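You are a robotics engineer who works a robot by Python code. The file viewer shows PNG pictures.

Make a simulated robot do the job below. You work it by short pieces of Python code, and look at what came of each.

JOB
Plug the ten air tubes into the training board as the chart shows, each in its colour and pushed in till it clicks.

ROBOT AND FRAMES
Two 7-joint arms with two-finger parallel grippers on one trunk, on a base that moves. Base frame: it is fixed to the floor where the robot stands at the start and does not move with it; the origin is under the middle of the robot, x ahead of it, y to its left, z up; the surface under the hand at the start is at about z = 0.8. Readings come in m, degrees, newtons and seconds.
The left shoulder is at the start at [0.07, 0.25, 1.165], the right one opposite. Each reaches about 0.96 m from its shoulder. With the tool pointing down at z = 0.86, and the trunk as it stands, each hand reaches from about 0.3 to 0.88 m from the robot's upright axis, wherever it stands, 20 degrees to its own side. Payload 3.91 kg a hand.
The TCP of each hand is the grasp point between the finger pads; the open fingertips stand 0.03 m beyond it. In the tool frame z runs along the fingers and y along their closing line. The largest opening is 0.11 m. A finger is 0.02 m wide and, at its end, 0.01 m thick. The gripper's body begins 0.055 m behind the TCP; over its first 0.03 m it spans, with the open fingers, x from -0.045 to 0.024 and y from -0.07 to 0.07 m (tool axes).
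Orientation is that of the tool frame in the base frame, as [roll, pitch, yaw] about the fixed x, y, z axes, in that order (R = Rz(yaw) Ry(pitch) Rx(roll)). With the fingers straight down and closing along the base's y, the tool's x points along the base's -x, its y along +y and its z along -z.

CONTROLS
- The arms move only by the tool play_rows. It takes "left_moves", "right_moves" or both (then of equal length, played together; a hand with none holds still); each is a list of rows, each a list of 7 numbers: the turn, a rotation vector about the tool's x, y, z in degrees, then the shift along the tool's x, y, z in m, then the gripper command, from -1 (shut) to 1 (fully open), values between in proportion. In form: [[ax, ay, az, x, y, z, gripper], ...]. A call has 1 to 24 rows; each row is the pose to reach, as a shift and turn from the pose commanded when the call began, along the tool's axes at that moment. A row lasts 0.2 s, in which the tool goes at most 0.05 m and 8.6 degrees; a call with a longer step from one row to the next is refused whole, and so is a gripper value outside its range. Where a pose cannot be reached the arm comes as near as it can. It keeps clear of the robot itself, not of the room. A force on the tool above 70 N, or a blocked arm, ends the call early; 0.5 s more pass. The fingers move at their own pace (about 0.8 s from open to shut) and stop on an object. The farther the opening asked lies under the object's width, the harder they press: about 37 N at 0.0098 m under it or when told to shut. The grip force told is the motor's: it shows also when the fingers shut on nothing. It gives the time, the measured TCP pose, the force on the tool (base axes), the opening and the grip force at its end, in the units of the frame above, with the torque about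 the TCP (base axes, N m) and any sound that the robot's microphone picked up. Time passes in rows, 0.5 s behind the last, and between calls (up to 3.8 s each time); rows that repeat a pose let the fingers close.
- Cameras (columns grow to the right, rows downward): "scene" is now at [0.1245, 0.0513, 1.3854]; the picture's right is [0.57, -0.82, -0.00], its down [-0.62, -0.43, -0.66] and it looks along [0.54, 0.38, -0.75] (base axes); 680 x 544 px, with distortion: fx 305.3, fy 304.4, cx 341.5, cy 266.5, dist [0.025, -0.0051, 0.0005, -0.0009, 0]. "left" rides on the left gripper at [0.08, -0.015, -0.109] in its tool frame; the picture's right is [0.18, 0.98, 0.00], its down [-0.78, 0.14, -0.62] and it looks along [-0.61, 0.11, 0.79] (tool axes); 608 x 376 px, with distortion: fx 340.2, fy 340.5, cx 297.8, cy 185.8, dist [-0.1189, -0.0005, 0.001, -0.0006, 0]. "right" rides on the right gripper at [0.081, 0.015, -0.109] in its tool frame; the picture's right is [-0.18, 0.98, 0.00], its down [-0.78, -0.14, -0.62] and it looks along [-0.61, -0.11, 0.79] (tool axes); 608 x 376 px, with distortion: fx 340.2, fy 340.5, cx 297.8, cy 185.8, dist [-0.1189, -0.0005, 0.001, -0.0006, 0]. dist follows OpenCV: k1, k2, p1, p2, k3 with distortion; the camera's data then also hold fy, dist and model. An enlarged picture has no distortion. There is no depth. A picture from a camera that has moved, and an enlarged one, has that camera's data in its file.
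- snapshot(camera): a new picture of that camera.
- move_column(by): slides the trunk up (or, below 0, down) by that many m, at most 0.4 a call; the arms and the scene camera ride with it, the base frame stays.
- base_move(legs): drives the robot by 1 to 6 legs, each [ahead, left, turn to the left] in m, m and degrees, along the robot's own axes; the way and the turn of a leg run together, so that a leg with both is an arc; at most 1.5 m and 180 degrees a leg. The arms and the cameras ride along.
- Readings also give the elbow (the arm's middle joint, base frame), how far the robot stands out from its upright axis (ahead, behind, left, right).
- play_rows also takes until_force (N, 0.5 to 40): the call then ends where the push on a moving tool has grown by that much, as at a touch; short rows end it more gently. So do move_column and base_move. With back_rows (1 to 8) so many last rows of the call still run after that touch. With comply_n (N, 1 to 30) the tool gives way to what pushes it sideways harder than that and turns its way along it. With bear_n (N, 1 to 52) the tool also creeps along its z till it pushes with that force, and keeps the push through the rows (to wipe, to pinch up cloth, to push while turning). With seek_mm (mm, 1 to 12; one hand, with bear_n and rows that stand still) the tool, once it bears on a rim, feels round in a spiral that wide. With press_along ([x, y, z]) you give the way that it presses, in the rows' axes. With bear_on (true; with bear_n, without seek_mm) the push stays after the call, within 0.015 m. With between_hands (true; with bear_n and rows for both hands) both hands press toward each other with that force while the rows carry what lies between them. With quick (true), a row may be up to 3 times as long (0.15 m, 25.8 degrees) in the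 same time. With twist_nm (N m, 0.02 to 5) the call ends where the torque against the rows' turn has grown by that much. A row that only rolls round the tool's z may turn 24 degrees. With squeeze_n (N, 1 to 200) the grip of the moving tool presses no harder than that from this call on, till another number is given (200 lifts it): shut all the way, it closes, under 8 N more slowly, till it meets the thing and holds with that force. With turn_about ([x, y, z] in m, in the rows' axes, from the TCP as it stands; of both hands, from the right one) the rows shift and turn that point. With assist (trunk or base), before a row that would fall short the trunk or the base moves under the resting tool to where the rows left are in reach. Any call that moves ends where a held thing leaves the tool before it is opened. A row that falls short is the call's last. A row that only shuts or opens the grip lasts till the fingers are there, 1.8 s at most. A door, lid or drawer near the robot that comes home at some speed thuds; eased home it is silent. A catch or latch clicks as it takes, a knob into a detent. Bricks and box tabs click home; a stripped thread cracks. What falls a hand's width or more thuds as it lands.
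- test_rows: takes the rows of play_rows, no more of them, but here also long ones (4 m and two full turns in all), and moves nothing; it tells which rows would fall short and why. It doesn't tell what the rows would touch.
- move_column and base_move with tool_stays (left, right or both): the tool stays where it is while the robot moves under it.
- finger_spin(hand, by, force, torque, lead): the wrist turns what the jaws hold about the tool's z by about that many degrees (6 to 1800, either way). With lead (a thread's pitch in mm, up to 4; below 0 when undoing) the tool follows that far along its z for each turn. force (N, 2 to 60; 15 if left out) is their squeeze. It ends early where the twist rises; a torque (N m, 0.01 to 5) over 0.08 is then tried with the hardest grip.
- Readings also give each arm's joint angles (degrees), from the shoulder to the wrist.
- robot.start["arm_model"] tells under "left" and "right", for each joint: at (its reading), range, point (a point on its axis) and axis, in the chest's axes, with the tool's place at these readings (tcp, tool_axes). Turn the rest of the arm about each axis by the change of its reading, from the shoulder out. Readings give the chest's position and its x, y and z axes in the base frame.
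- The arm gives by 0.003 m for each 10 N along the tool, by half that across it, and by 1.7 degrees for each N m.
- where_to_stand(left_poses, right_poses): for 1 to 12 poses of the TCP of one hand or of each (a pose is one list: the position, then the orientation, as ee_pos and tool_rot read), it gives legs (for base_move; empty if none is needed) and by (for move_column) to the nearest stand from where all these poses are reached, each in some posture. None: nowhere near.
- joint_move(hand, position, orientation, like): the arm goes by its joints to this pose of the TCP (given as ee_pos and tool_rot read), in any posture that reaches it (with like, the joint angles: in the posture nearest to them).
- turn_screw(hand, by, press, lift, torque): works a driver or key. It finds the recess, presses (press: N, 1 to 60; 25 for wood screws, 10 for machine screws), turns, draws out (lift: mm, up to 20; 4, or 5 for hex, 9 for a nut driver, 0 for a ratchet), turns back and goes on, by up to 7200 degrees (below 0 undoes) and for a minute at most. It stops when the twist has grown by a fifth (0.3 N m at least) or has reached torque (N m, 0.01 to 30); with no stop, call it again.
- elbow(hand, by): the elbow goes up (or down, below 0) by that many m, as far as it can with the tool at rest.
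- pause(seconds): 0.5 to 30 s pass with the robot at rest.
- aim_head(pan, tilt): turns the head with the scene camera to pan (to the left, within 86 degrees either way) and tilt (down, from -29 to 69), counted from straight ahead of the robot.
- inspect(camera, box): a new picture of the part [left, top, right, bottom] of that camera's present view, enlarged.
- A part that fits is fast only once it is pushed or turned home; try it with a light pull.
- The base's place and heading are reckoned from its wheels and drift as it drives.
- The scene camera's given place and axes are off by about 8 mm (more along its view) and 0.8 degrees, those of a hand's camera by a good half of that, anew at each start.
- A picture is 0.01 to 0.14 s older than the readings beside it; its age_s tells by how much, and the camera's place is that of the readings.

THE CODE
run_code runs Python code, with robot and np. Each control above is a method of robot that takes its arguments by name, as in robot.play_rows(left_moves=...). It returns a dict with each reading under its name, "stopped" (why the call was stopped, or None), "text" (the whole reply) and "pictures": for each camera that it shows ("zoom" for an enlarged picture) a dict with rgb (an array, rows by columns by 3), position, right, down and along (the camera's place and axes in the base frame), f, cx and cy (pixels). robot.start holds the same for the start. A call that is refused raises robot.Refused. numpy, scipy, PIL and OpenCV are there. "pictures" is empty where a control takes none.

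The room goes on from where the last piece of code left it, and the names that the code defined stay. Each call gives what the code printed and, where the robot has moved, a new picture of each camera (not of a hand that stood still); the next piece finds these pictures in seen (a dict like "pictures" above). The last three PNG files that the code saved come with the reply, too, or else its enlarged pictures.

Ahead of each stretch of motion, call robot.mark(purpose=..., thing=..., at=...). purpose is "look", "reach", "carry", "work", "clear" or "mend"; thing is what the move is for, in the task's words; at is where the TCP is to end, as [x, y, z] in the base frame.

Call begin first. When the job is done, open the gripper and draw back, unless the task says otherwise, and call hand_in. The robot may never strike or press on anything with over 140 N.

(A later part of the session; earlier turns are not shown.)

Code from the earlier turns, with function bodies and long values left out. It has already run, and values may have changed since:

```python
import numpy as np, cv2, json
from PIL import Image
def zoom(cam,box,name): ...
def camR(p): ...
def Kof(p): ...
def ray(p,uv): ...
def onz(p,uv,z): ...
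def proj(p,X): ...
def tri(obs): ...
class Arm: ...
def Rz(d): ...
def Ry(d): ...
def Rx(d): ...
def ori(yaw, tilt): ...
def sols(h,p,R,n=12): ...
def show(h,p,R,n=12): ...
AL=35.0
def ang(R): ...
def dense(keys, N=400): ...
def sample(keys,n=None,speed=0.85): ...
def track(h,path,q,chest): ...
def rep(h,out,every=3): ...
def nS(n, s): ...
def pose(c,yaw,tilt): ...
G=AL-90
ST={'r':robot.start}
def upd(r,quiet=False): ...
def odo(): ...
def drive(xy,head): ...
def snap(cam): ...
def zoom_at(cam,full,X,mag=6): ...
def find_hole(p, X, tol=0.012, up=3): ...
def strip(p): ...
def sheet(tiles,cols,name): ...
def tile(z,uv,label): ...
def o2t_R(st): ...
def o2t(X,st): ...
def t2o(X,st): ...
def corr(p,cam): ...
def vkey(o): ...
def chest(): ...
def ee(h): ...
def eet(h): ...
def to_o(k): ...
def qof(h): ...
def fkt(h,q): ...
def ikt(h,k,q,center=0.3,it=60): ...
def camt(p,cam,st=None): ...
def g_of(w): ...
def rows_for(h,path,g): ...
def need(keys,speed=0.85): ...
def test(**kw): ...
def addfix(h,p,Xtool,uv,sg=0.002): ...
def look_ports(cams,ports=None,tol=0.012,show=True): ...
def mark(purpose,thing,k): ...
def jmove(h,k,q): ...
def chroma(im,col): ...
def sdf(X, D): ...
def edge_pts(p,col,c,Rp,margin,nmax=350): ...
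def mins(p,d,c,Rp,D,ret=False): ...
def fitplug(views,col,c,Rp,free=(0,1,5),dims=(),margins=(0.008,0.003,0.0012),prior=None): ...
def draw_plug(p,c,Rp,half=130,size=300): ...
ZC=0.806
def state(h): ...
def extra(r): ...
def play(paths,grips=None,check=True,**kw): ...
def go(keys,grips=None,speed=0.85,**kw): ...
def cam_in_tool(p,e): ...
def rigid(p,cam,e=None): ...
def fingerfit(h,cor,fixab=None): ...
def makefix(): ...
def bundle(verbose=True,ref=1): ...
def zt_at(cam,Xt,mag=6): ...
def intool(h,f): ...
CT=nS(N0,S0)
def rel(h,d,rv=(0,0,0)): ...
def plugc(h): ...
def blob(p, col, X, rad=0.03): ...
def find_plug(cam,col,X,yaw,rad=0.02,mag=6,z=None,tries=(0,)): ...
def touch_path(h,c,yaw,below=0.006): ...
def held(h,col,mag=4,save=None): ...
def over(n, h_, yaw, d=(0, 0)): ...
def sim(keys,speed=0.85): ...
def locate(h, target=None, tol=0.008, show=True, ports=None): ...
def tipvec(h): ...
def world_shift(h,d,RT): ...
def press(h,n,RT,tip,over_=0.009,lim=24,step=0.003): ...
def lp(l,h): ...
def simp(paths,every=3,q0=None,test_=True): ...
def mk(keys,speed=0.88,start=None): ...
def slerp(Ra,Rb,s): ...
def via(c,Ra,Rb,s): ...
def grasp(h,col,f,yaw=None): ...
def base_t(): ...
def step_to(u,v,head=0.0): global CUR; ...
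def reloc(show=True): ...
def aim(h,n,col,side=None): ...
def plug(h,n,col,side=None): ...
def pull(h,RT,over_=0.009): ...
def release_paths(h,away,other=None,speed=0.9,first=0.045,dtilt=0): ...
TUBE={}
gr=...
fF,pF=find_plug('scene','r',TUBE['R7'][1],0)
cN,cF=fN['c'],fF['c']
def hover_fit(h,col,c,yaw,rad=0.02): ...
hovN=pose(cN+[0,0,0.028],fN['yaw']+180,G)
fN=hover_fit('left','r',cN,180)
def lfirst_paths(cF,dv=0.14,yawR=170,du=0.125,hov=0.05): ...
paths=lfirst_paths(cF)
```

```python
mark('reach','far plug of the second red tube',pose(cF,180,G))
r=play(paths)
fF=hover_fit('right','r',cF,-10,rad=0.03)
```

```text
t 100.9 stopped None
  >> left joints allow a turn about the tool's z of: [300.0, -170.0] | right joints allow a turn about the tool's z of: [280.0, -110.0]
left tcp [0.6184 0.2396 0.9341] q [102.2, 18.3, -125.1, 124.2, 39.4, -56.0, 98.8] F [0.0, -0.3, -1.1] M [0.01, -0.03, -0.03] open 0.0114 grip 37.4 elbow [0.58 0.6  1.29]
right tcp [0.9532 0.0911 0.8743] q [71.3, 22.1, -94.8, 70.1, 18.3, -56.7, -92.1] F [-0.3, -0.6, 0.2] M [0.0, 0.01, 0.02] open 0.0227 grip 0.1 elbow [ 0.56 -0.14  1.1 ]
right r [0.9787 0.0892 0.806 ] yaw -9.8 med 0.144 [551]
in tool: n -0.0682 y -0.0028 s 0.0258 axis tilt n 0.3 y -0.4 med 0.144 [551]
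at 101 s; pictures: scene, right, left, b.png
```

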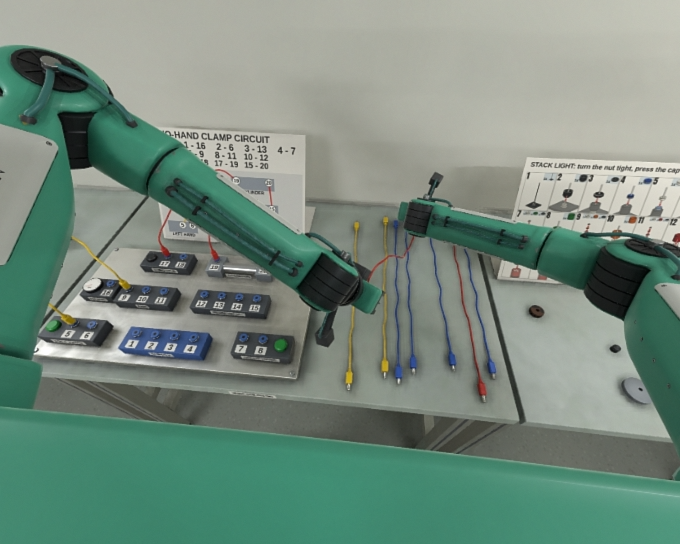

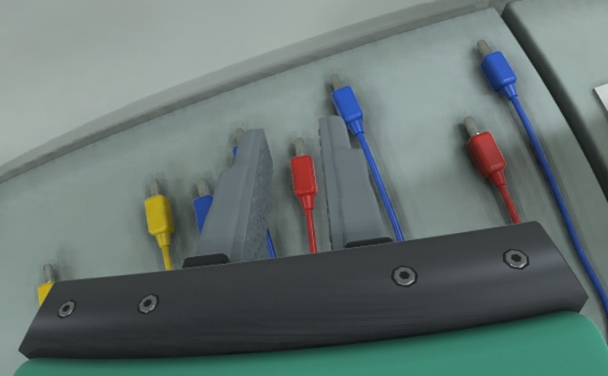

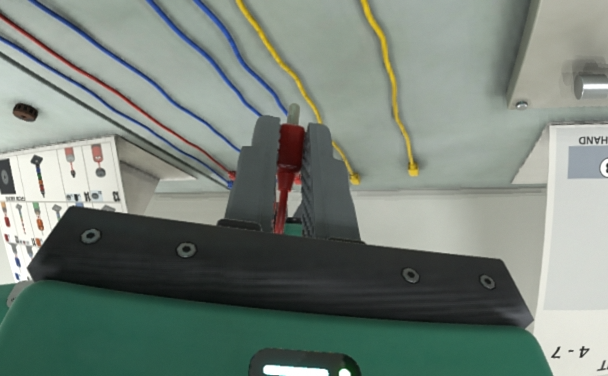

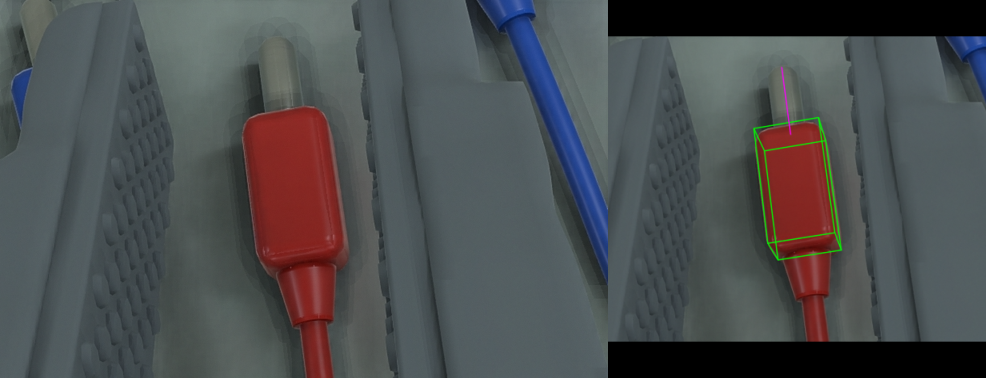

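```python
print(grasp('right','r',fF))
c=plugc('right')
keys={'right':[pose(c+[-0.02,0.003,0.05],168,G+8),pose([0.83,0.17,0.94],125,0),pose([0.66,0.42,0.935],78,AL),pose([0.64,0.49,0.92],75,AL)],
      'left':[pose([0.64,0.28,0.93],-28,AL),pose([0.66,0.46,0.935],-12,AL),pose([0.70,0.685,0.92],5,AL),over(18,0.007,8)]}
paths=mk(keys,speed=0.97);qs=simp(paths,every=2)
```

```text
t 104.6 stopped stopped in row 13 (right hand): the force on the tool changed by as much as was asked; the commanded pose now lies on the row's line, as far along as the tool got
  >> right joints allow a turn about the tool's z of: [280.0, -110.0] | stopped in row 13 (right hand): the force on the tool changed by as much as was asked; the commanded pose now lies on the row's line, as far along as the tool got
right tcp [0.9625 0.0924 0.8257] q [67.5, 18.7, -95.3, 62.0, 14.4, -51.2, -89.9] F [-0.6, 0.4, 0.3] M [-0.01, -0.01, -0.02] open 0.0227 grip 0.0 elbow [ 0.55 -0.12  1.07]
right r [0.9791 0.0892 0.8064] yaw -9.1 med 0.102 [357]
in tool: n -0.0194 y 0.0005 s 0.0169 axis tilt n -0.2 y -0.4 med 0.102 [357]
t 105.5 stopped None
  >> right joints allow a turn about the tool's z of: [280.0, -110.0]
right tcp [0.96   0.0934 0.8262] q [67.5, 18.9, -95.2, 62.6, 14.4, -51.6, -89.8] F [0.2, -1.3, 0.6] M [-0.03, 0.04, 0.04] open 0.0117 grip 37.3 elbow [ 0.55 -0.12  1.07]
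right held s 0.0186 y 0.0000 med 0.058 [305]
True
 0 | r c[0.97 0.09 0.83] m 42(j2) el[ 0.56 -0.13  1.09] wr[0.81 0.12 0.97] | l c[0.64 0.24 0.92] m 19(j4) el[0.57 0.61 1.3 ] wr[0.52 0.31 1.09] d0.38 w0.36
 2 | r c[0.94 0.1  0.88] m 43(j2) el[ 0.57 -0.14  1.12] wr[0.81 0.14 1.06] | l c[0.64 0.3  0.93] m 15(j4) el[0.55 0.67 1.31] wr[0.53 0.36 1.11] d0.36 w0.36
 4 | r c[0.91 0.11 0.91] m 34(j6) el[ 0.57 -0.13  1.13] wr[0.82 0.15 1.11] | l c[0.65 0.35 0.93] m 13(j4) el[0.52 0.71 1.31] wr[0.53 0.4  1.11] d0.35 w0.39
 6 | r c[0.88 0.13 0.93] m 26(j6) el[ 0.58 -0.11  1.14] wr[0.84 0.16 1.14] | l c[0.65 0.41 0.93] m 11(j3) el[0.48 0.75 1.31] wr[0.53 0.45 1.11] d0.36 w0.42
 8 | r c[0.84 0.16 0.94] m 19(j6) el[ 0.58 -0.1   1.13] wr[0.84 0.16 1.16] | l c[0.66 0.47 0.93] m  7(j3) el[0.44 0.79 1.31] wr[0.54 0.49 1.11] d0.36 w0.45
10 | r c[0.8  0.2  0.94] m 19(j6) el[ 0.57 -0.1   1.1 ] wr[0.81 0.17 1.16] | l c[0.67 0.53 0.93] m  3(j3) el[0.4  0.82 1.31] wr[0.54 0.54 1.11] d0.35 w0.46
12 | r c[0.75 0.26 0.94] m 24(j6) el[ 0.56 -0.11  1.07] wr[0.76 0.19 1.15] | l c[0.67 0.58 0.93] m  0(j3) el[0.36 0.85 1.3 ] wr[0.55 0.59 1.11] d0.33 w0.46
14 | r c[0.71 0.32 0.94] m 33(j6) el[ 0.54 -0.1   1.03] wr[0.71 0.22 1.13] | l c[0.68 0.64 0.93] m  0(j3) el[0.32 0.86 1.28] wr[0.56 0.64 1.1 ] d0.32 w0.45
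16 | r c[0.67 0.4  0.94] m 31(j2) el[ 0.53 -0.06  1.  ] wr[0.64 0.28 1.11] | l c[0.7  0.69 0.92] m  0(j3) el[0.31 0.87 1.27] wr[0.58 0.68 1.09] d0.29 w0.41
18 | r c[0.64 0.48 0.92] m 22(j2) el[0.53 0.01 0.99] wr[0.61 0.35 1.1 ] | l c[0.74 0.71 0.89] m  1(j3) el[0.35 0.85 1.27] wr[0.61 0.69 1.06] d0.25 w0.34
19 | r c[0.64 0.49 0.92] m 20(j2) el[0.53 0.02 0.99] wr[0.61 0.37 1.1 ] | l c[0.74 0.71 0.88] m  1(j3) el[0.36 0.85 1.27] wr[0.62 0.69 1.06] d0.25 w0.33
n 20 {'right': [54.0, -2.0, -69.0, 91.0, 49.0, -73.0, 4.0], 'left': [113.0, 67.0, -145.0, 106.0, 47.0, -36.0, 74.0]}
every row is in reach
at 106 s; pictures: scene, right, a.png
```

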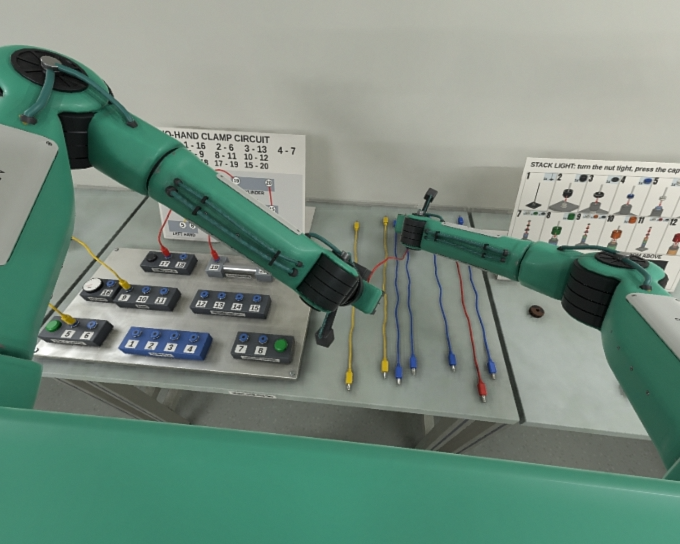

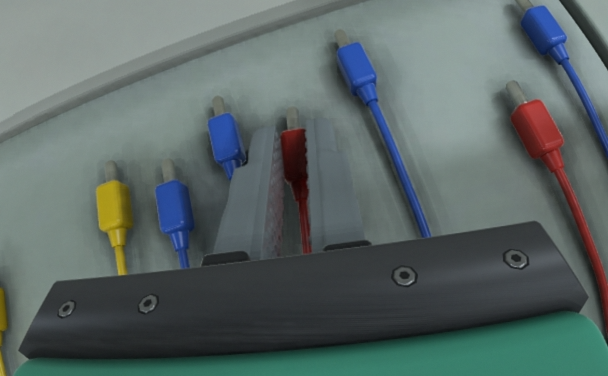

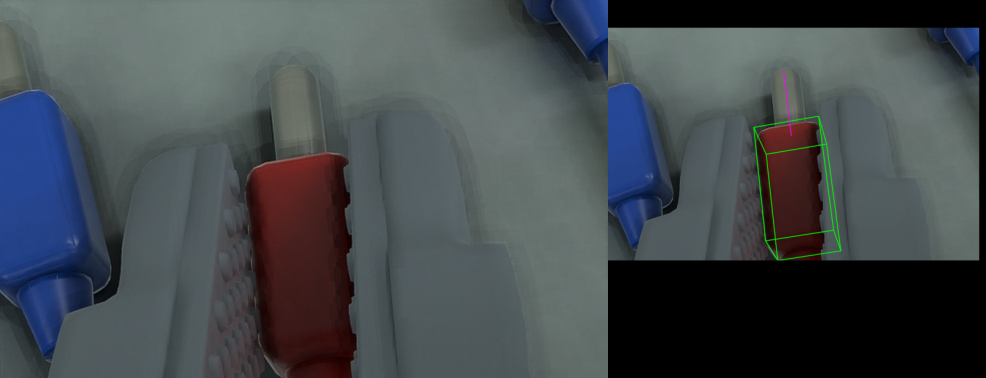

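```python
mark('carry','second red tube to ports 18 and 14',over(18,0.007,8))
r=play(paths)
print(plug('left',18,'r','right'))
zoom('scene',[60,110,310,310],'c')
```

```text
t 110.4 stopped None
  >> left joints allow a turn about the tool's z of: [240.0, -110.0] | right joints allow a turn about the tool's z of: [100.0, -200.0]
right tcp [0.6342 0.4696 0.9412] q [53.4, -1.0, -69.0, 92.3, 48.8, -73.7, 4.4] F [-0.6, -0.4, 0.2] M [-0.03, -0.02, -0.01] open 0.0117 grip 37.0 elbow [0.52 0.01 0.99]
left tcp [0.7259 0.7063 0.9017] q [94.7, 72.8, -121.3, 107.5, 46.8, -43.0, 65.8] F [0.0, -0.3, -0.1] M [0.0, 0.02, -0.01] open 0.0114 grip 37.2 elbow [0.33 0.86 1.23]
left held s 0.0196 y 0.0001 med 0.071 [367]
left ports [18] dp [-1.7  0.9 -0.1] drot [0. 0. 0.] res 0.0
tip - port [-0.9  0.   5.9] axis [ 0.0034  0.0005 -1.    ]
t 113.1 stopped None
  >> left joints allow a turn about the tool's z of: [250.0, -110.0] | heard: snap
left tcp [0.7252 0.7063 0.8825] q [91.3, 71.9, -120.7, 105.8, 43.1, -40.6, 68.9] F [-0.5, 0.4, 17.6] M [0.09, -0.17, -0.08] open 0.0114 grip 37.1 elbow [0.34 0.86 1.21]
depth 0.0133 snap
t 113.8 stopped None
  >> left joints allow a turn about the tool's z of: [250.0, -110.0]
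left tcp [0.7257 0.7064 0.8829] q [94.4, 71.6, -123.5, 106.3, 45.0, -41.0, 68.5] F [3.3, -2.0, -4.7] M [-0.07, -0.09, -0.06] open 0.0114 grip 36.8 elbow [0.34 0.86 1.22]
pull: Fz -4.7 rose 0.0004
True
at 114 s; pictures: scene, right, left, a.png, b.png, c.png
```

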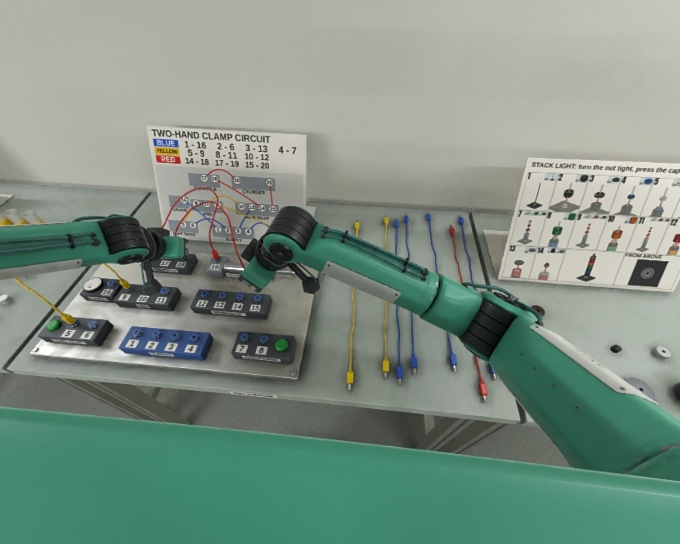

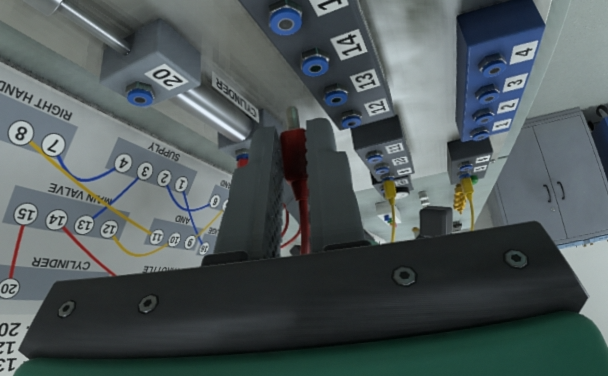

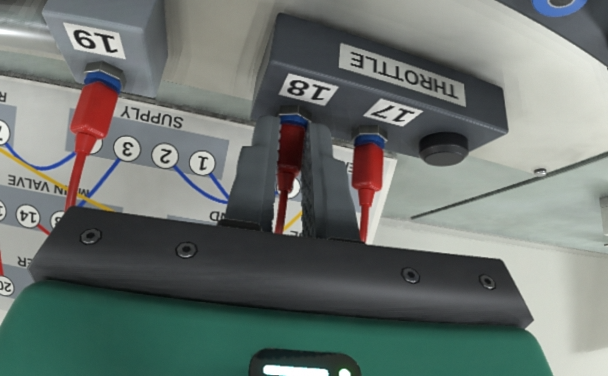

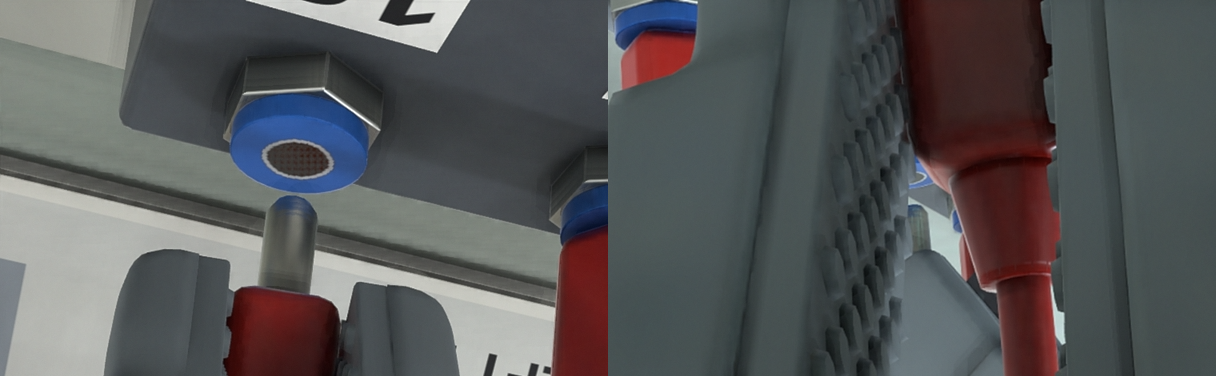

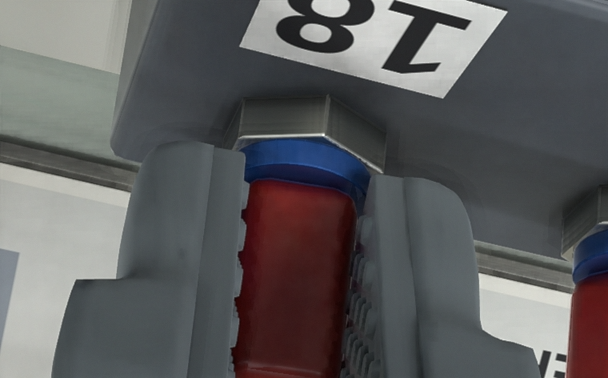

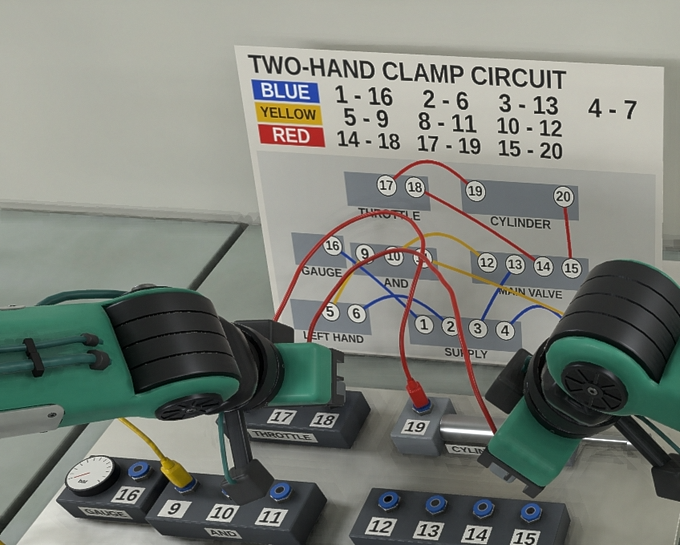

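```python
paths,gr=release_paths('left',[pose([0.62,0.69,0.94],5,20),pose([0.52,0.67,0.965],0,-3)],{'right':[pose([0.636,0.515,0.90],72,AL),over(14,0.007,70)]},speed=0.7)
qs=simp(paths)
mark('carry','second end of the red tube to port 14',over(14,0.007,70))
r=play(paths,gr)
print(plug('right',14,'r','scene'))
zoom('scene',[60,110,310,310],'c')
```

```text
0 | l c[0.74 0.71 0.86] m 23(j3) el[0.34 0.86 1.22] wr[0.62 0.69 1.04] | r c[0.64 0.49 0.92] m 21(j2) el[0.53 0.02 0.99] wr[0.6  0.37 1.1 ] d0.25 w0.33
 3 | l c[0.69 0.7  0.91] m 24(j3) el[0.28 0.88 1.22] wr[0.57 0.69 1.09] | r c[0.64 0.5  0.91] m 19(j2) el[0.52 0.03 0.99] wr[0.6  0.38 1.09] d0.21 w0.31
 6 | l c[0.61 0.69 0.94] m 19(j4) el[0.24 0.89 1.22] wr[0.54 0.68 1.15] | r c[0.64 0.51 0.9 ] m 18(j2) el[0.52 0.04 0.98] wr[0.6  0.39 1.08] d0.18 w0.31
 9 | l c[0.54 0.67 0.96] m 16(j4) el[0.23 0.89 1.22] wr[0.53 0.67 1.18] | r c[0.63 0.52 0.89] m 17(j2) el[0.51 0.05 0.98] wr[0.59 0.4  1.06] d0.19 w0.30
11 | l c[0.52 0.67 0.97] m 16(j4) el[0.23 0.89 1.22] wr[0.53 0.67 1.18] | r c[0.63 0.53 0.88] m 16(j2) el[0.51 0.05 0.97] wr[0.59 0.4  1.06] d0.20 w0.30
n 12 {'left': [111.0, 88.0, -118.0, 128.0, 88.0, -86.0, 39.0], 'right': [51.0, -6.0, -72.0, 86.0, 42.0, -71.0, 10.0]}
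every row is in reach
t 116.8 stopped None
  >> left joints allow a turn about the tool's z of: [210.0, -130.0] | right joints allow a turn about the tool's z of: [70.0, -230.0]
left tcp [0.5157 0.6697 0.9952] q [105.1, 88.5, -111.1, 128.4, 88.2, -87.2, 39.7] F [0.5, -0.1, -0.5] M [0.02, -0.02, 0.04] open 0.0227 grip 0.1 elbow [0.22 0.89 1.22]
right tcp [0.6292 0.5072 0.8981] q [50.4, -6.0, -71.8, 85.9, 41.4, -70.3, 9.8] F [0.2, -0.4, -0.2] M [-0.01, -0.01, -0.03] open 0.0117 grip 37.5 elbow [0.51 0.05 0.98]
right held s 0.0186 y 0.0001 med 0.073 [303]
right ports [1, 2, 3, 4, 10, 11, 14, 15, 20] dp [-0.9 -0.  -0.8] drot [-0.09 -0.18 -0.03] res 0.8
tip - port [ 0.8 -0.   2.4] axis [ 0.0025 -0.0032 -1.    ]
t 118.8 stopped None
  >> right joints allow a turn about the tool's z of: [70.0, -240.0] | heard: snap
right tcp [0.628  0.5066 0.8814] q [49.0, -5.7, -72.5, 84.8, 40.4, -67.9, 9.0] F [1.0, -4.2, 17.7] M [0.2, -0.1, -0.07] open 0.0117 grip 37.5 elbow [0.5  0.05 0.97]
depth 0.0143 snap
t 119.6 stopped None
  >> right joints allow a turn about the tool's z of: [70.0, -240.0]
right tcp [0.6281 0.5071 0.8818] q [49.3, -6.0, -72.5, 84.9, 40.4, -69.2, 9.5] F [2.3, -2.7, -1.9] M [-0.09, -0.03, -0.03] open 0.0117 grip 37.0 elbow [0.5  0.05 0.97]
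pull: Fz -1.9 rose 0.0004
False
at 120 s; pictures: scene, right, left, a.png, b.png, c.png
```

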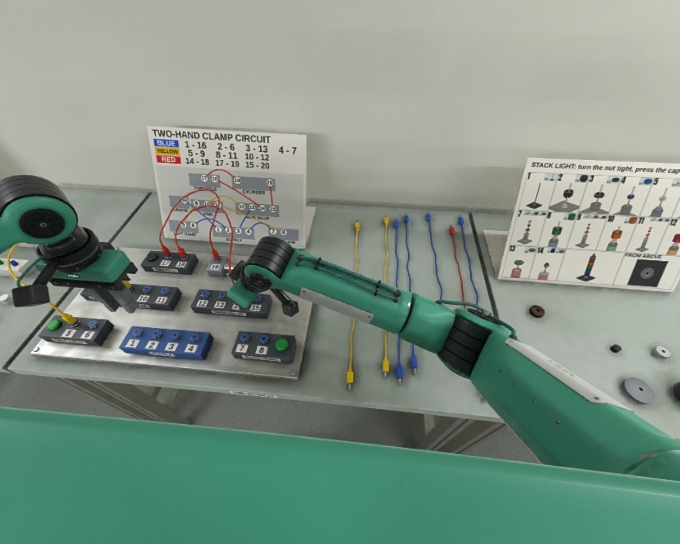

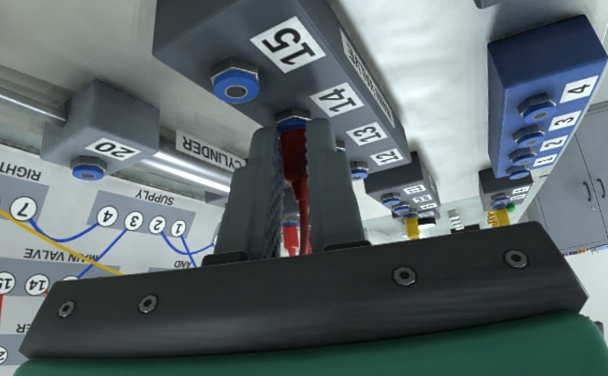

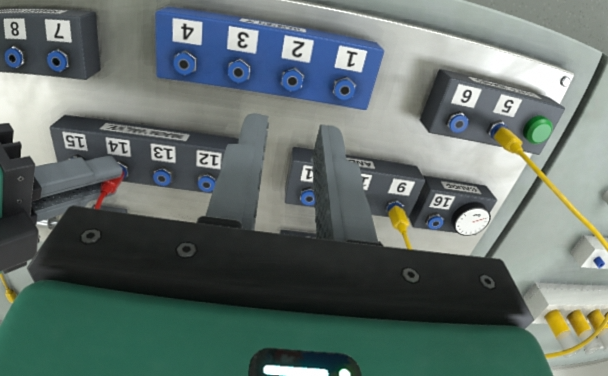

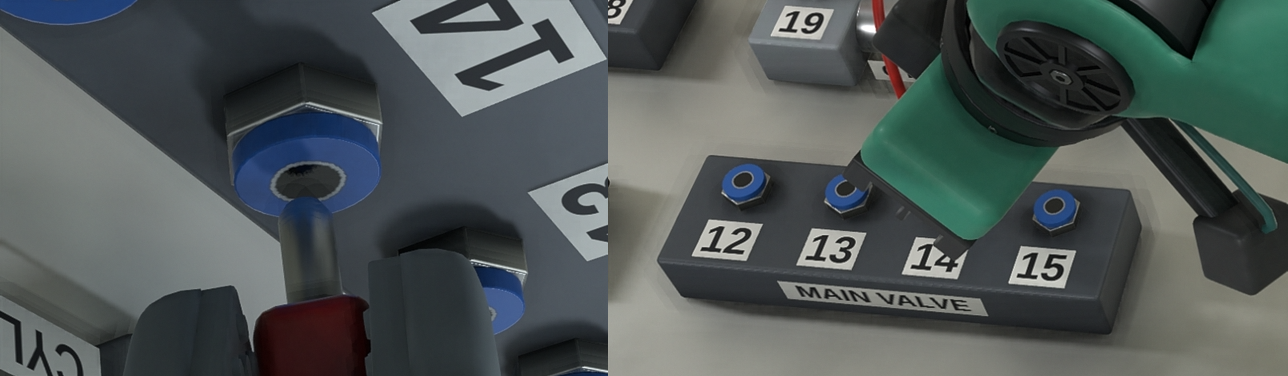

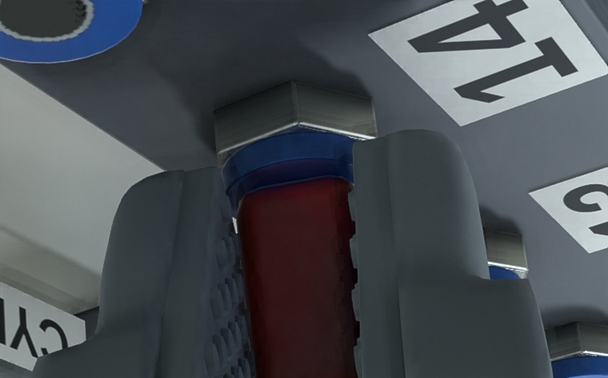

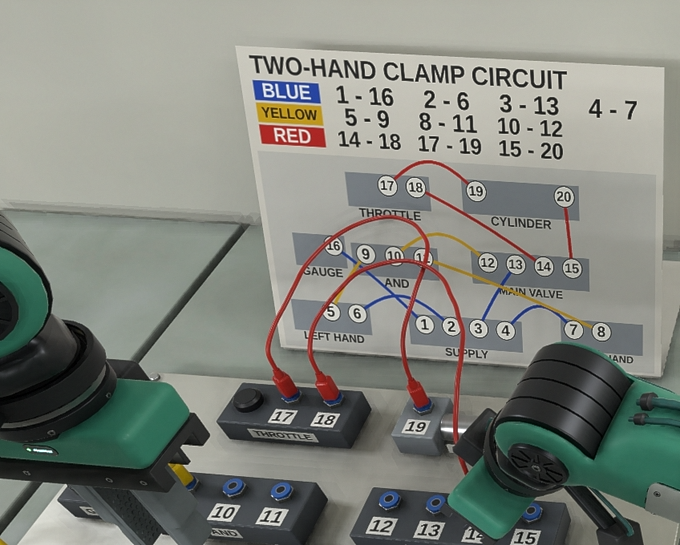

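```python
def pull(h,RT,over_=0.009):
    F=max(ST['r'][h+'_ft_force'][2],12);z0=eet(h)[0][2];up=over_*(F+5)/F+(0.0012 if h=='right' else 0)
    r=play({h:[world_shift(h,[0,0,up*s],RT) for s in (0.6,1,1)]},check=False)
    print('pull: Fz %.1f rose %.4f'%(r[h+'_ft_force'][2],eet(h)[0][2]-z0));return r[h+'_ft_force'][2]
k=world_shift('right',[0,0,0.0016],ST['RT']);r=play({'right':[k,k]},check=False)
assert r['right_ft_force'][2]<-3
fF,pF=find_plug('scene','y',TUBE['Y2'][1]+[0.01,0,0],0);fN,pN=find_plug('scene','y',TUBE['Y2'][0],180)
cN,cF=fN['c'],fF['c']
hovF=pose(cF+[-0.002,0,0.03],181,G);Ra=eet('right')[1]
paths,gr=release_paths('right',[via([0.68,0.36,0.94],Ra,hovF[1],0.25),via([0.86,0.25,0.91],Ra,hovF[1],0.72),hovF],speed=0.95)
qs=simp(paths)
mark('reach','far plug of the second yellow tube',pose(cF,180,G))
r=play(paths,gr)
fF=hover_fit('right','y',cF,0)
if fF['med']<0.2 and np.linalg.norm(fF['c']-cF)<0.007:
    print(grasp('right','y',fF))
```

```text
t 120.0 stopped None
  >> right joints allow a turn about the tool's z of: [70.0, -240.0]
right tcp [0.6274 0.5074 0.8817] q [49.5, -6.0, -72.4, 84.8, 40.8, -69.4, 9.3] F [1.1, -2.3, -9.2] M [-0.2, 0.03, -0.04] open 0.0117 grip 37.1 elbow [0.5  0.05 0.97]
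scene y [0.952 0.27  0.806] yaw 0.1 med 0.247 [124]
scene y [0.4858 0.2532 0.806 ] yaw -178.8 med 0.287 [238]
 0 | r c[0.63 0.53 0.86] m 16(j2) el[0.5  0.05 0.97] wr[0.59 0.41 1.03]
 3 | r c[0.64 0.44 0.92] m 26(j2) el[ 0.53 -0.02  0.99] wr[0.59 0.33 1.1 ]
 6 | r c[0.68 0.36 0.94] m 29(j6) el[ 0.56 -0.06  1.05] wr[0.62 0.29 1.14]
 9 | r c[0.74 0.31 0.93] m 30(j6) el[ 0.57 -0.09  1.09] wr[0.66 0.27 1.13]
12 | r c[0.81 0.26 0.92] m 36(j6) el[ 0.58 -0.1   1.12] wr[0.7  0.25 1.11]
15 | r c[0.88 0.25 0.9 ] m 35(j2) el[ 0.58 -0.08  1.13] wr[0.74 0.25 1.07]
18 | r c[0.93 0.26 0.86] m 29(j2) el[ 0.59 -0.04  1.12] wr[0.77 0.26 0.99]
20 | r c[0.95 0.27 0.84] m 26(j2) el[ 0.58 -0.02  1.11] wr[0.77 0.27 0.96]
n 21 {'right': [75.0, 4.0, -107.0, 60.0, 23.0, -52.0, -87.0]}
every row is in reach
t 124.7 stopped None
  >> right joints allow a turn about the tool's z of: [250.0, -110.0]
right tcp [0.9284 0.2691 0.8601] q [74.9, 4.7, -106.3, 61.9, 21.3, -53.0, -86.0] F [0.0, 0.6, 0.0] M [-0.01, -0.02, -0.01] open 0.0229 grip 0.1 elbow [ 0.59 -0.03  1.11]
right y [0.9516 0.2707 0.806 ] yaw 2.1 med 0.117 [588]
in tool: n -0.0543 y -0.0009 s 0.0228 axis tilt n -0.5 y -1.1 med 0.117 [588]
t 127.9 stopped stopped in row 13 (right hand): the force on the tool changed by as much as was asked; the commanded pose now lies on the row's line, as far along as the tool got
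  >> right joints allow a turn about the tool's z of: [250.0, -110.0] | stopped in row 13 (right hand): the force on the tool changed by as much as was asked; the commanded pose now lies on the row's line, as far along as the tool got
right tcp [0.9339 0.2712 0.826 ] q [71.9, 2.5, -106.8, 55.8, 20.1, -48.7, -86.5] F [-0.2, 0.3, 0.7] M [0.02, -0.04, -0.02] open 0.0227 grip 0.1 elbow [ 0.58 -0.01  1.09]
right y [0.9517 0.2712 0.8067] yaw 2.1 med 0.108 [356]
in tool: n -0.0193 y 0.0005 s 0.0178 axis tilt n 0.1 y -0.4 med 0.108 [356]
t 128.6 stopped None
  >> right joints allow a turn about the tool's z of: [250.0, -110.0]
right tcp [0.9337 0.2702 0.8261] q [72.0, 2.7, -106.8, 56.2, 20.2, -48.9, -86.6] F [0.7, 1.0, -0.1] M [-0.01, 0.0, 0.04] open 0.0118 grip 36.2 elbow [ 0.58 -0.01  1.1 ]
right held s 0.0183 y 0.0001 med 0.054 [304]
True
at 129 s; pictures: scene, right, b.png, a.png
```

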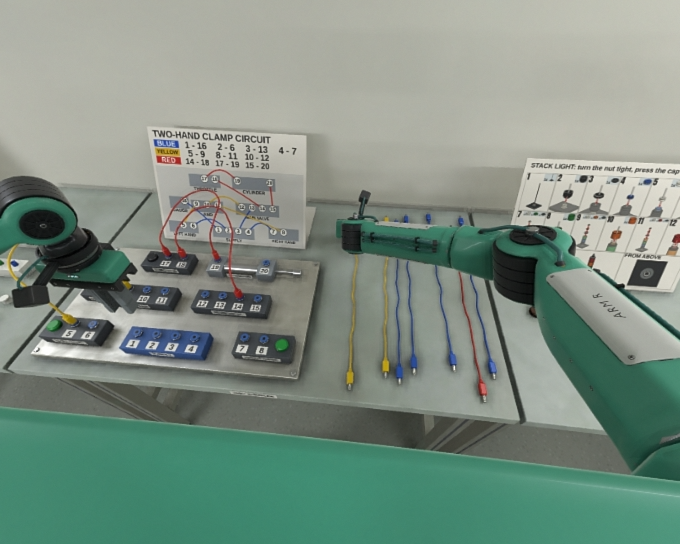

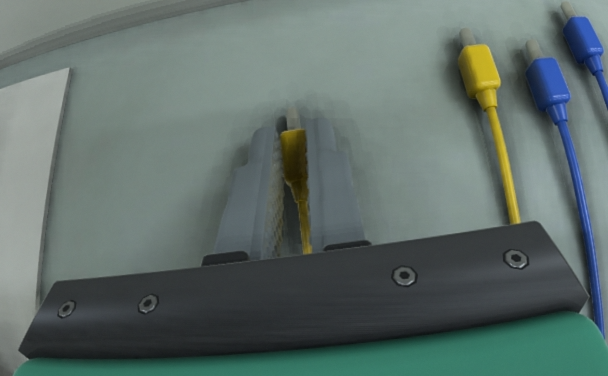

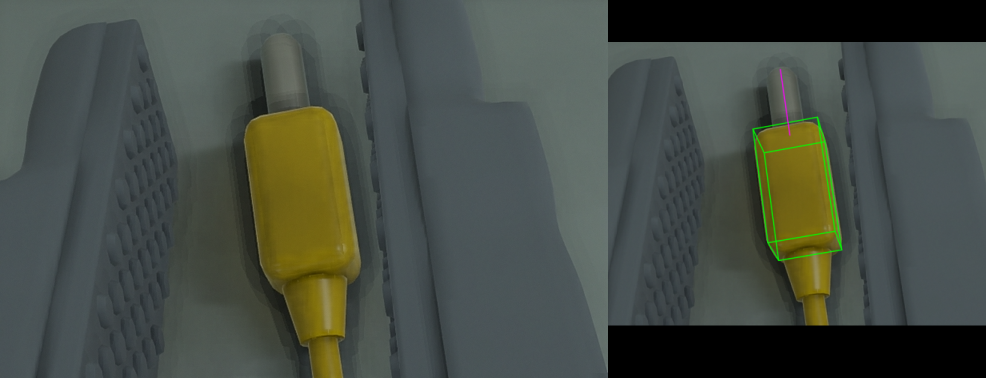

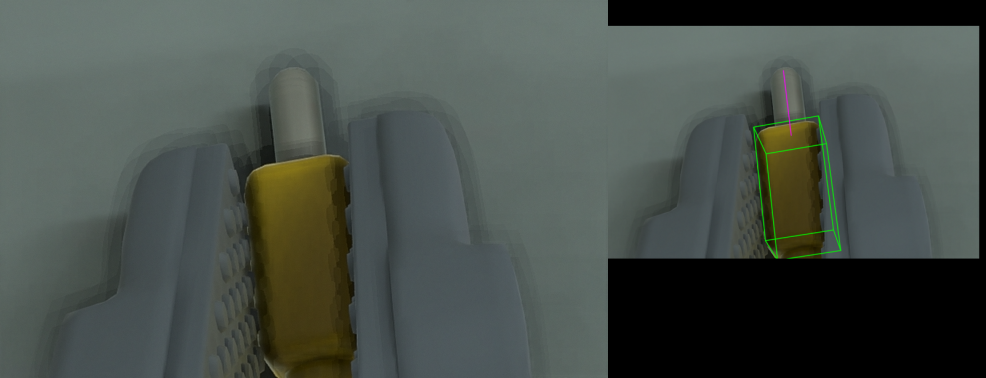

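```python
def pull(h,RT,over_=0.009):
    F=max(ST['r'][h+'_ft_force'][2],12);z0=eet(h)[0][2];up=over_*(F+5)/F+(0.0006 if h=='right' else 0)
    r=play({h:[world_shift(h,[0,0,up*s],RT) for s in (0.6,1,1)]},check=False)
    print('pull: Fz %.1f rose %.4f'%(r[h+'_ft_force'][2],eet(h)[0][2]-z0));return r[h+'_ft_force'][2]
c=plugc('right')
hovN=pose(cN+[0.0,0,0.045],-6,G)
kr=[pose(c+[-0.012,-0.003,0.04],180,G+8),pose(np.r_[c[:2]+[-0.073,-0.075],0.90],145,-10),pose(np.r_[c[:2]+[-0.12,-0.13],0.915],105,AL)]
paths=mk({'right':kr,'left':[pose([0.495,0.50,0.96],-2,-15),pose([0.488,0.34,0.925],-5,-40),hovN]})
qs=simp(paths)
mark('reach','near plug of the second yellow tube',pose(cN,0,G))
r=play(paths)
fN=hover_fit('left','y',cN,174,rad=0.03)
if fN['med']<0.2 and np.linalg.norm(fN['c']-cN)<0.015:
    print(grasp('left','y',fN))
```

```text
0 | r c[0.95 0.27 0.83] m 26(j2) el[ 0.58 -0.01  1.11] wr[0.78 0.27 0.97] | l c[0.52 0.66 0.97] m 15(j4) el[0.24 0.89 1.22] wr[0.53 0.66 1.19] d0.60 w0.52
 3 | r c[0.92 0.25 0.88] m 28(j2) el[ 0.59 -0.03  1.15] wr[0.8  0.26 1.06] | l c[0.5  0.58 0.97] m 10(j4) el[0.31 0.87 1.24] wr[0.53 0.58 1.18] d0.54 w0.43
 6 | r c[0.89 0.21 0.9 ] m 29(j2) el[ 0.59 -0.04  1.15] wr[0.83 0.24 1.1 ] | l c[0.49 0.49 0.96] m 12(j4) el[0.41 0.83 1.25] wr[0.55 0.49 1.17] d0.49 w0.39
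 9 | r c[0.87 0.18 0.9 ] m 28(j6) el[ 0.59 -0.06  1.15] wr[0.87 0.19 1.12] | l c[0.49 0.41 0.95] m 21(j4) el[0.5  0.75 1.24] wr[0.59 0.4  1.14] d0.44 w0.35
12 | r c[0.85 0.16 0.91] m 26(j6) el[ 0.58 -0.1   1.13] wr[0.88 0.12 1.12] | l c[0.49 0.33 0.92] m 29(j6) el[0.56 0.67 1.2 ] wr[0.63 0.32 1.09] d0.40 w0.33
15 | r c[0.84 0.15 0.91] m 31(j6) el[ 0.56 -0.15  1.1 ] wr[0.87 0.04 1.1 ] | l c[0.49 0.27 0.87] m 26(j6) el[0.58 0.59 1.15] wr[0.65 0.25 1.01] d0.37 w0.32
17 | r c[0.83 0.14 0.92] m 33(j6) el[ 0.54 -0.17  1.09] wr[0.87 0.02 1.09] | l c[0.49 0.25 0.85] m 25(j6) el[0.58 0.57 1.13] wr[0.66 0.24 0.98] d0.37 w0.32
n 18 {'right': [68.0, 26.0, -67.0, 62.0, 100.0, -81.0, -75.0], 'left': [77.0, 14.0, -110.0, 89.0, 128.0, -90.0, 62.0]}
every row is in reach
t 133.7 stopped None
  >> left joints allow a turn about the tool's z of: [240.0, -130.0] | right joints allow a turn about the tool's z of: [250.0, -90.0]
right tcp [0.8365 0.1222 0.9335] q [67.5, 26.4, -67.2, 64.0, 100.1, -81.0, -74.1] F [-0.4, 0.9, -0.4] M [-0.02, 0.03, 0.0] open 0.0118 grip 37.4 elbow [ 0.54 -0.17  1.09]
left tcp [0.5048 0.2499 0.8682] q [76.8, 14.0, -109.4, 89.8, 128.0, -88.9, 63.3] F [-0.4, -0.4, -0.5] M [0.0, 0.01, 0.03] open 0.0227 grip 0.1 elbow [0.58 0.57 1.12]
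left y [0.4768 0.2511 0.806 ] yaw 173.0 med 0.119 [537]
in tool: n -0.0621 y -0.0018 s 0.0283 axis tilt n 0.3 y 1.1 med 0.119 [537]
t 137.2 stopped stopped in row 12 (left hand): the force on the tool changed by as much as was asked; the commanded pose now lies on the row's line, as far along as the tool got
  >> left joints allow a turn about the tool's z of: [240.0, -130.0] | stopped in row 12 (left hand): the force on the tool changed by as much as was asked; the commanded pose now lies on the row's line, as far along as the tool got
left tcp [0.4958 0.2497 0.8255] q [72.7, 12.3, -110.9, 86.1, 124.9, -88.3, 60.7] F [-0.7, 0.8, 0.2] M [0.02, -0.04, 0.02] open 0.0227 grip 0.1 elbow [0.57 0.56 1.1 ]
left y [0.4756 0.2524 0.8062] yaw 172.4 med 0.063 [356]
in tool: n -0.0194 y 0.0001 s 0.0204 axis tilt n -0.2 y 0.4 med 0.063 [356]
t 137.8 stopped None
  >> left joints allow a turn about the tool's z of: [240.0, -130.0]
left tcp [0.4958 0.2488 0.8262] q [72.7, 12.3, -110.8, 86.2, 125.0, -88.4, 60.8] F [-0.1, 0.2, -0.4] M [0.0, -0.04, 0.01] open 0.0115 grip 37.3 elbow [0.57 0.56 1.1 ]
left held s 0.0195 y -0.0002 med 0.118 [258]
True
at 138 s; pictures: scene, right, left, b.png, a.png
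```

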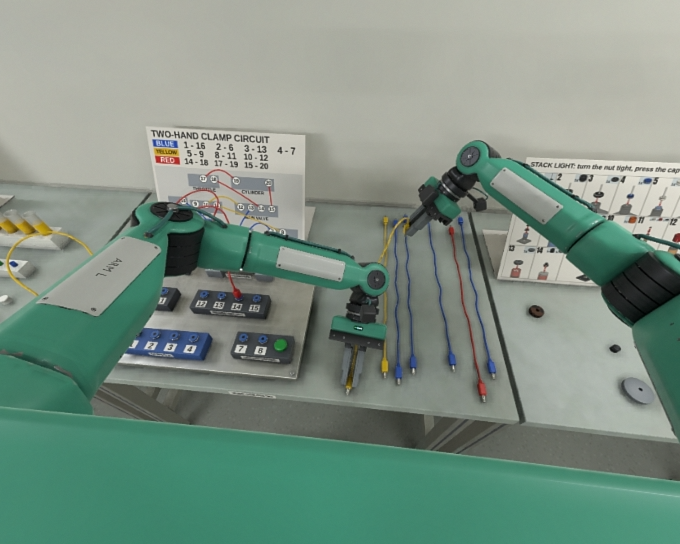

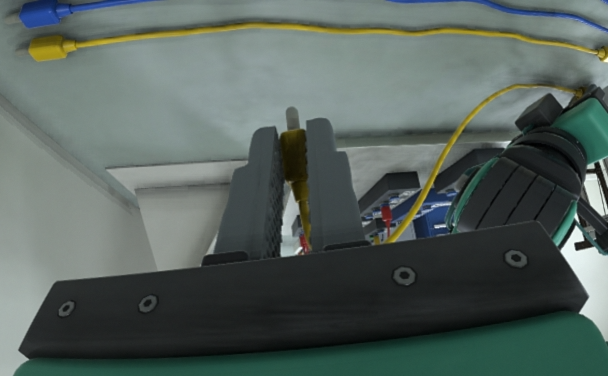

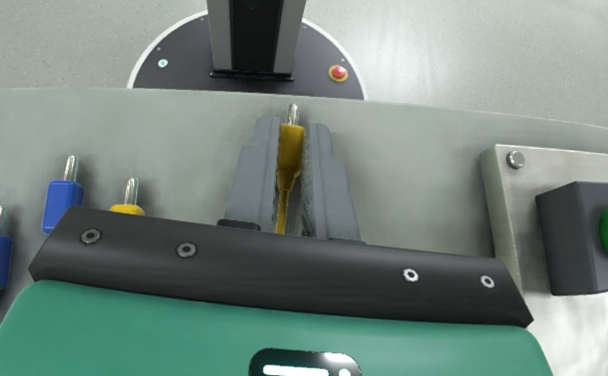

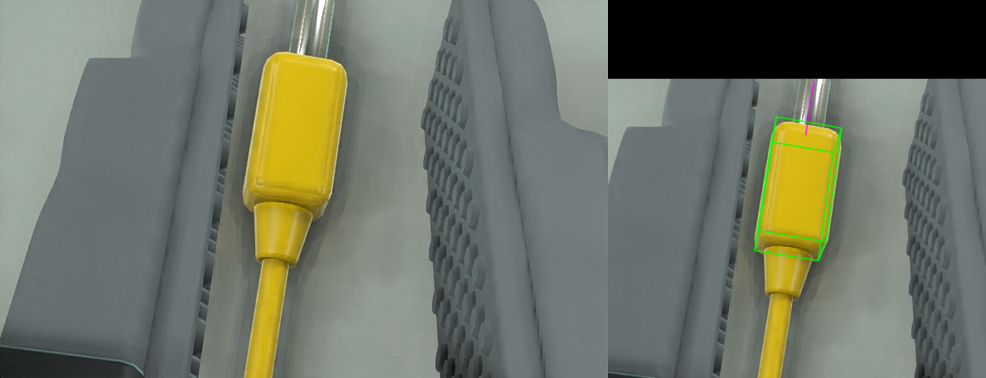

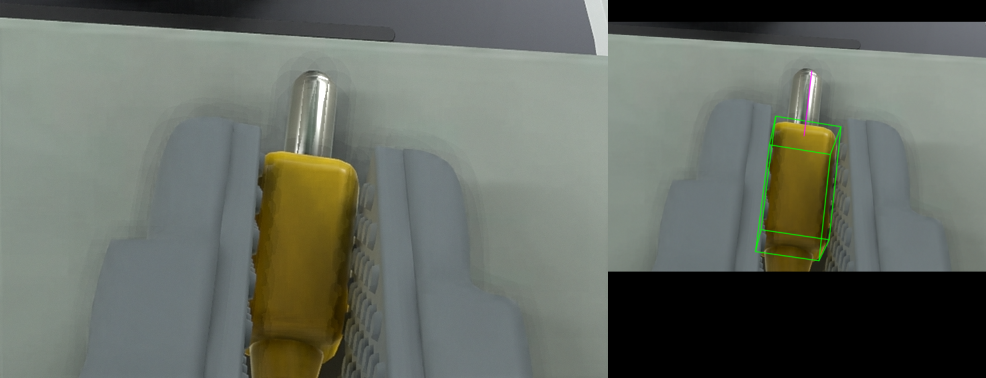

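```python
c=plugc('left')
paths=mk({'left':[pose(c+[0.008,0,0.035],-6,G+8),pose([0.535,0.30,0.905],0,-8),pose([0.60,0.47,0.93],18,AL)],'right':[pose([0.76,0.15,0.95],80,AL),pose([0.60,0.235,0.945],20,AL)]})
qs=simp(paths)
mark('carry','second yellow tube to ports 10 and 12',over(10,0.009,18))
r=play(paths)
step_to(0.10,0.50)
print(plugc('left'),plugc('right'))
zoom('scene',[130,140,430,380],'a')
```

```text
0 | l c[0.48 0.25 0.82] m 28(j6) el[0.58 0.56 1.11] wr[0.65 0.23 0.96] | r c[0.82 0.14 0.92] m 36(j6) el[ 0.54 -0.18  1.08] wr[0.85 0.02 1.09] d0.37 w0.33
 3 | l c[0.5  0.26 0.88] m 37(j3) el[0.58 0.6  1.19] wr[0.61 0.25 1.06] | r c[0.77 0.15 0.95] m 47(j6) el[ 0.5  -0.25  1.09] wr[0.75 0.02 1.12] d0.30 w0.28
 6 | l c[0.53 0.3  0.9 ] m 24(j4) el[0.57 0.64 1.24] wr[0.57 0.3  1.12] | r c[0.72 0.16 0.95] m 33(j4) el[ 0.48 -0.27  1.08] wr[0.66 0.05 1.13] d0.23 w0.27
 9 | l c[0.56 0.35 0.92] m 13(j4) el[0.54 0.69 1.27] wr[0.52 0.35 1.13] | r c[0.66 0.19 0.95] m 20(j4) el[ 0.48 -0.26  1.06] wr[0.57 0.1  1.12] d0.20 w0.25
12 | l c[0.59 0.44 0.93] m  6(j4) el[0.5  0.74 1.27] wr[0.49 0.41 1.12] | r c[0.62 0.22 0.95] m 14(j4) el[ 0.5  -0.19  1.02] wr[0.5  0.17 1.12] d0.22 w0.24
14 | l c[0.6  0.47 0.93] m  4(j4) el[0.48 0.76 1.27] wr[0.48 0.43 1.11] | r c[0.6  0.24 0.94] m 13(j4) el[ 0.51 -0.16  1.01] wr[0.48 0.19 1.12] d0.24 w0.24
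n 15 {'left': [102.0, 46.0, -128.0, 139.0, 40.0, -81.0, 122.0], 'right': [55.0, 25.0, -76.0, 130.0, 30.0, -98.0, 69.0]}
every row is in reach
t 142.1 stopped None
  >> left joints allow a turn about the tool's z of: [310.0, -160.0] | right joints allow a turn about the tool's z of: [160.0, -320.0]
left tcp [0.5833 0.4666 0.9476] q [99.0, 47.3, -124.9, 139.5, 39.0, -83.0, 120.7] F [0.7, 0.3, 0.2] M [0.03, 0.02, 0.0] open 0.0115 grip 36.8 elbow [0.48 0.77 1.25]
right tcp [0.5788 0.2277 0.9623] q [55.0, 25.2, -75.9, 131.4, 29.5, -98.4, 69.9] F [-0.7, -0.5, -0.3] M [0.0, 0.0, 0.01] open 0.0118 grip 36.7 elbow [ 0.51 -0.16  1.01]
t 144.3 stopped None
reloc [1, 2, 3, 4, 7, 12, 13, 20] drift mm [-2.4  0.1] deg 0.03 res mm 0.1 base (array([0.1005, 0.4927]), np.float64(0.32632193847179))
[0.5705 0.7292 0.9278] [0.5698 0.4923 0.9443]
at 144 s; pictures: scene, right, left, a.png
```

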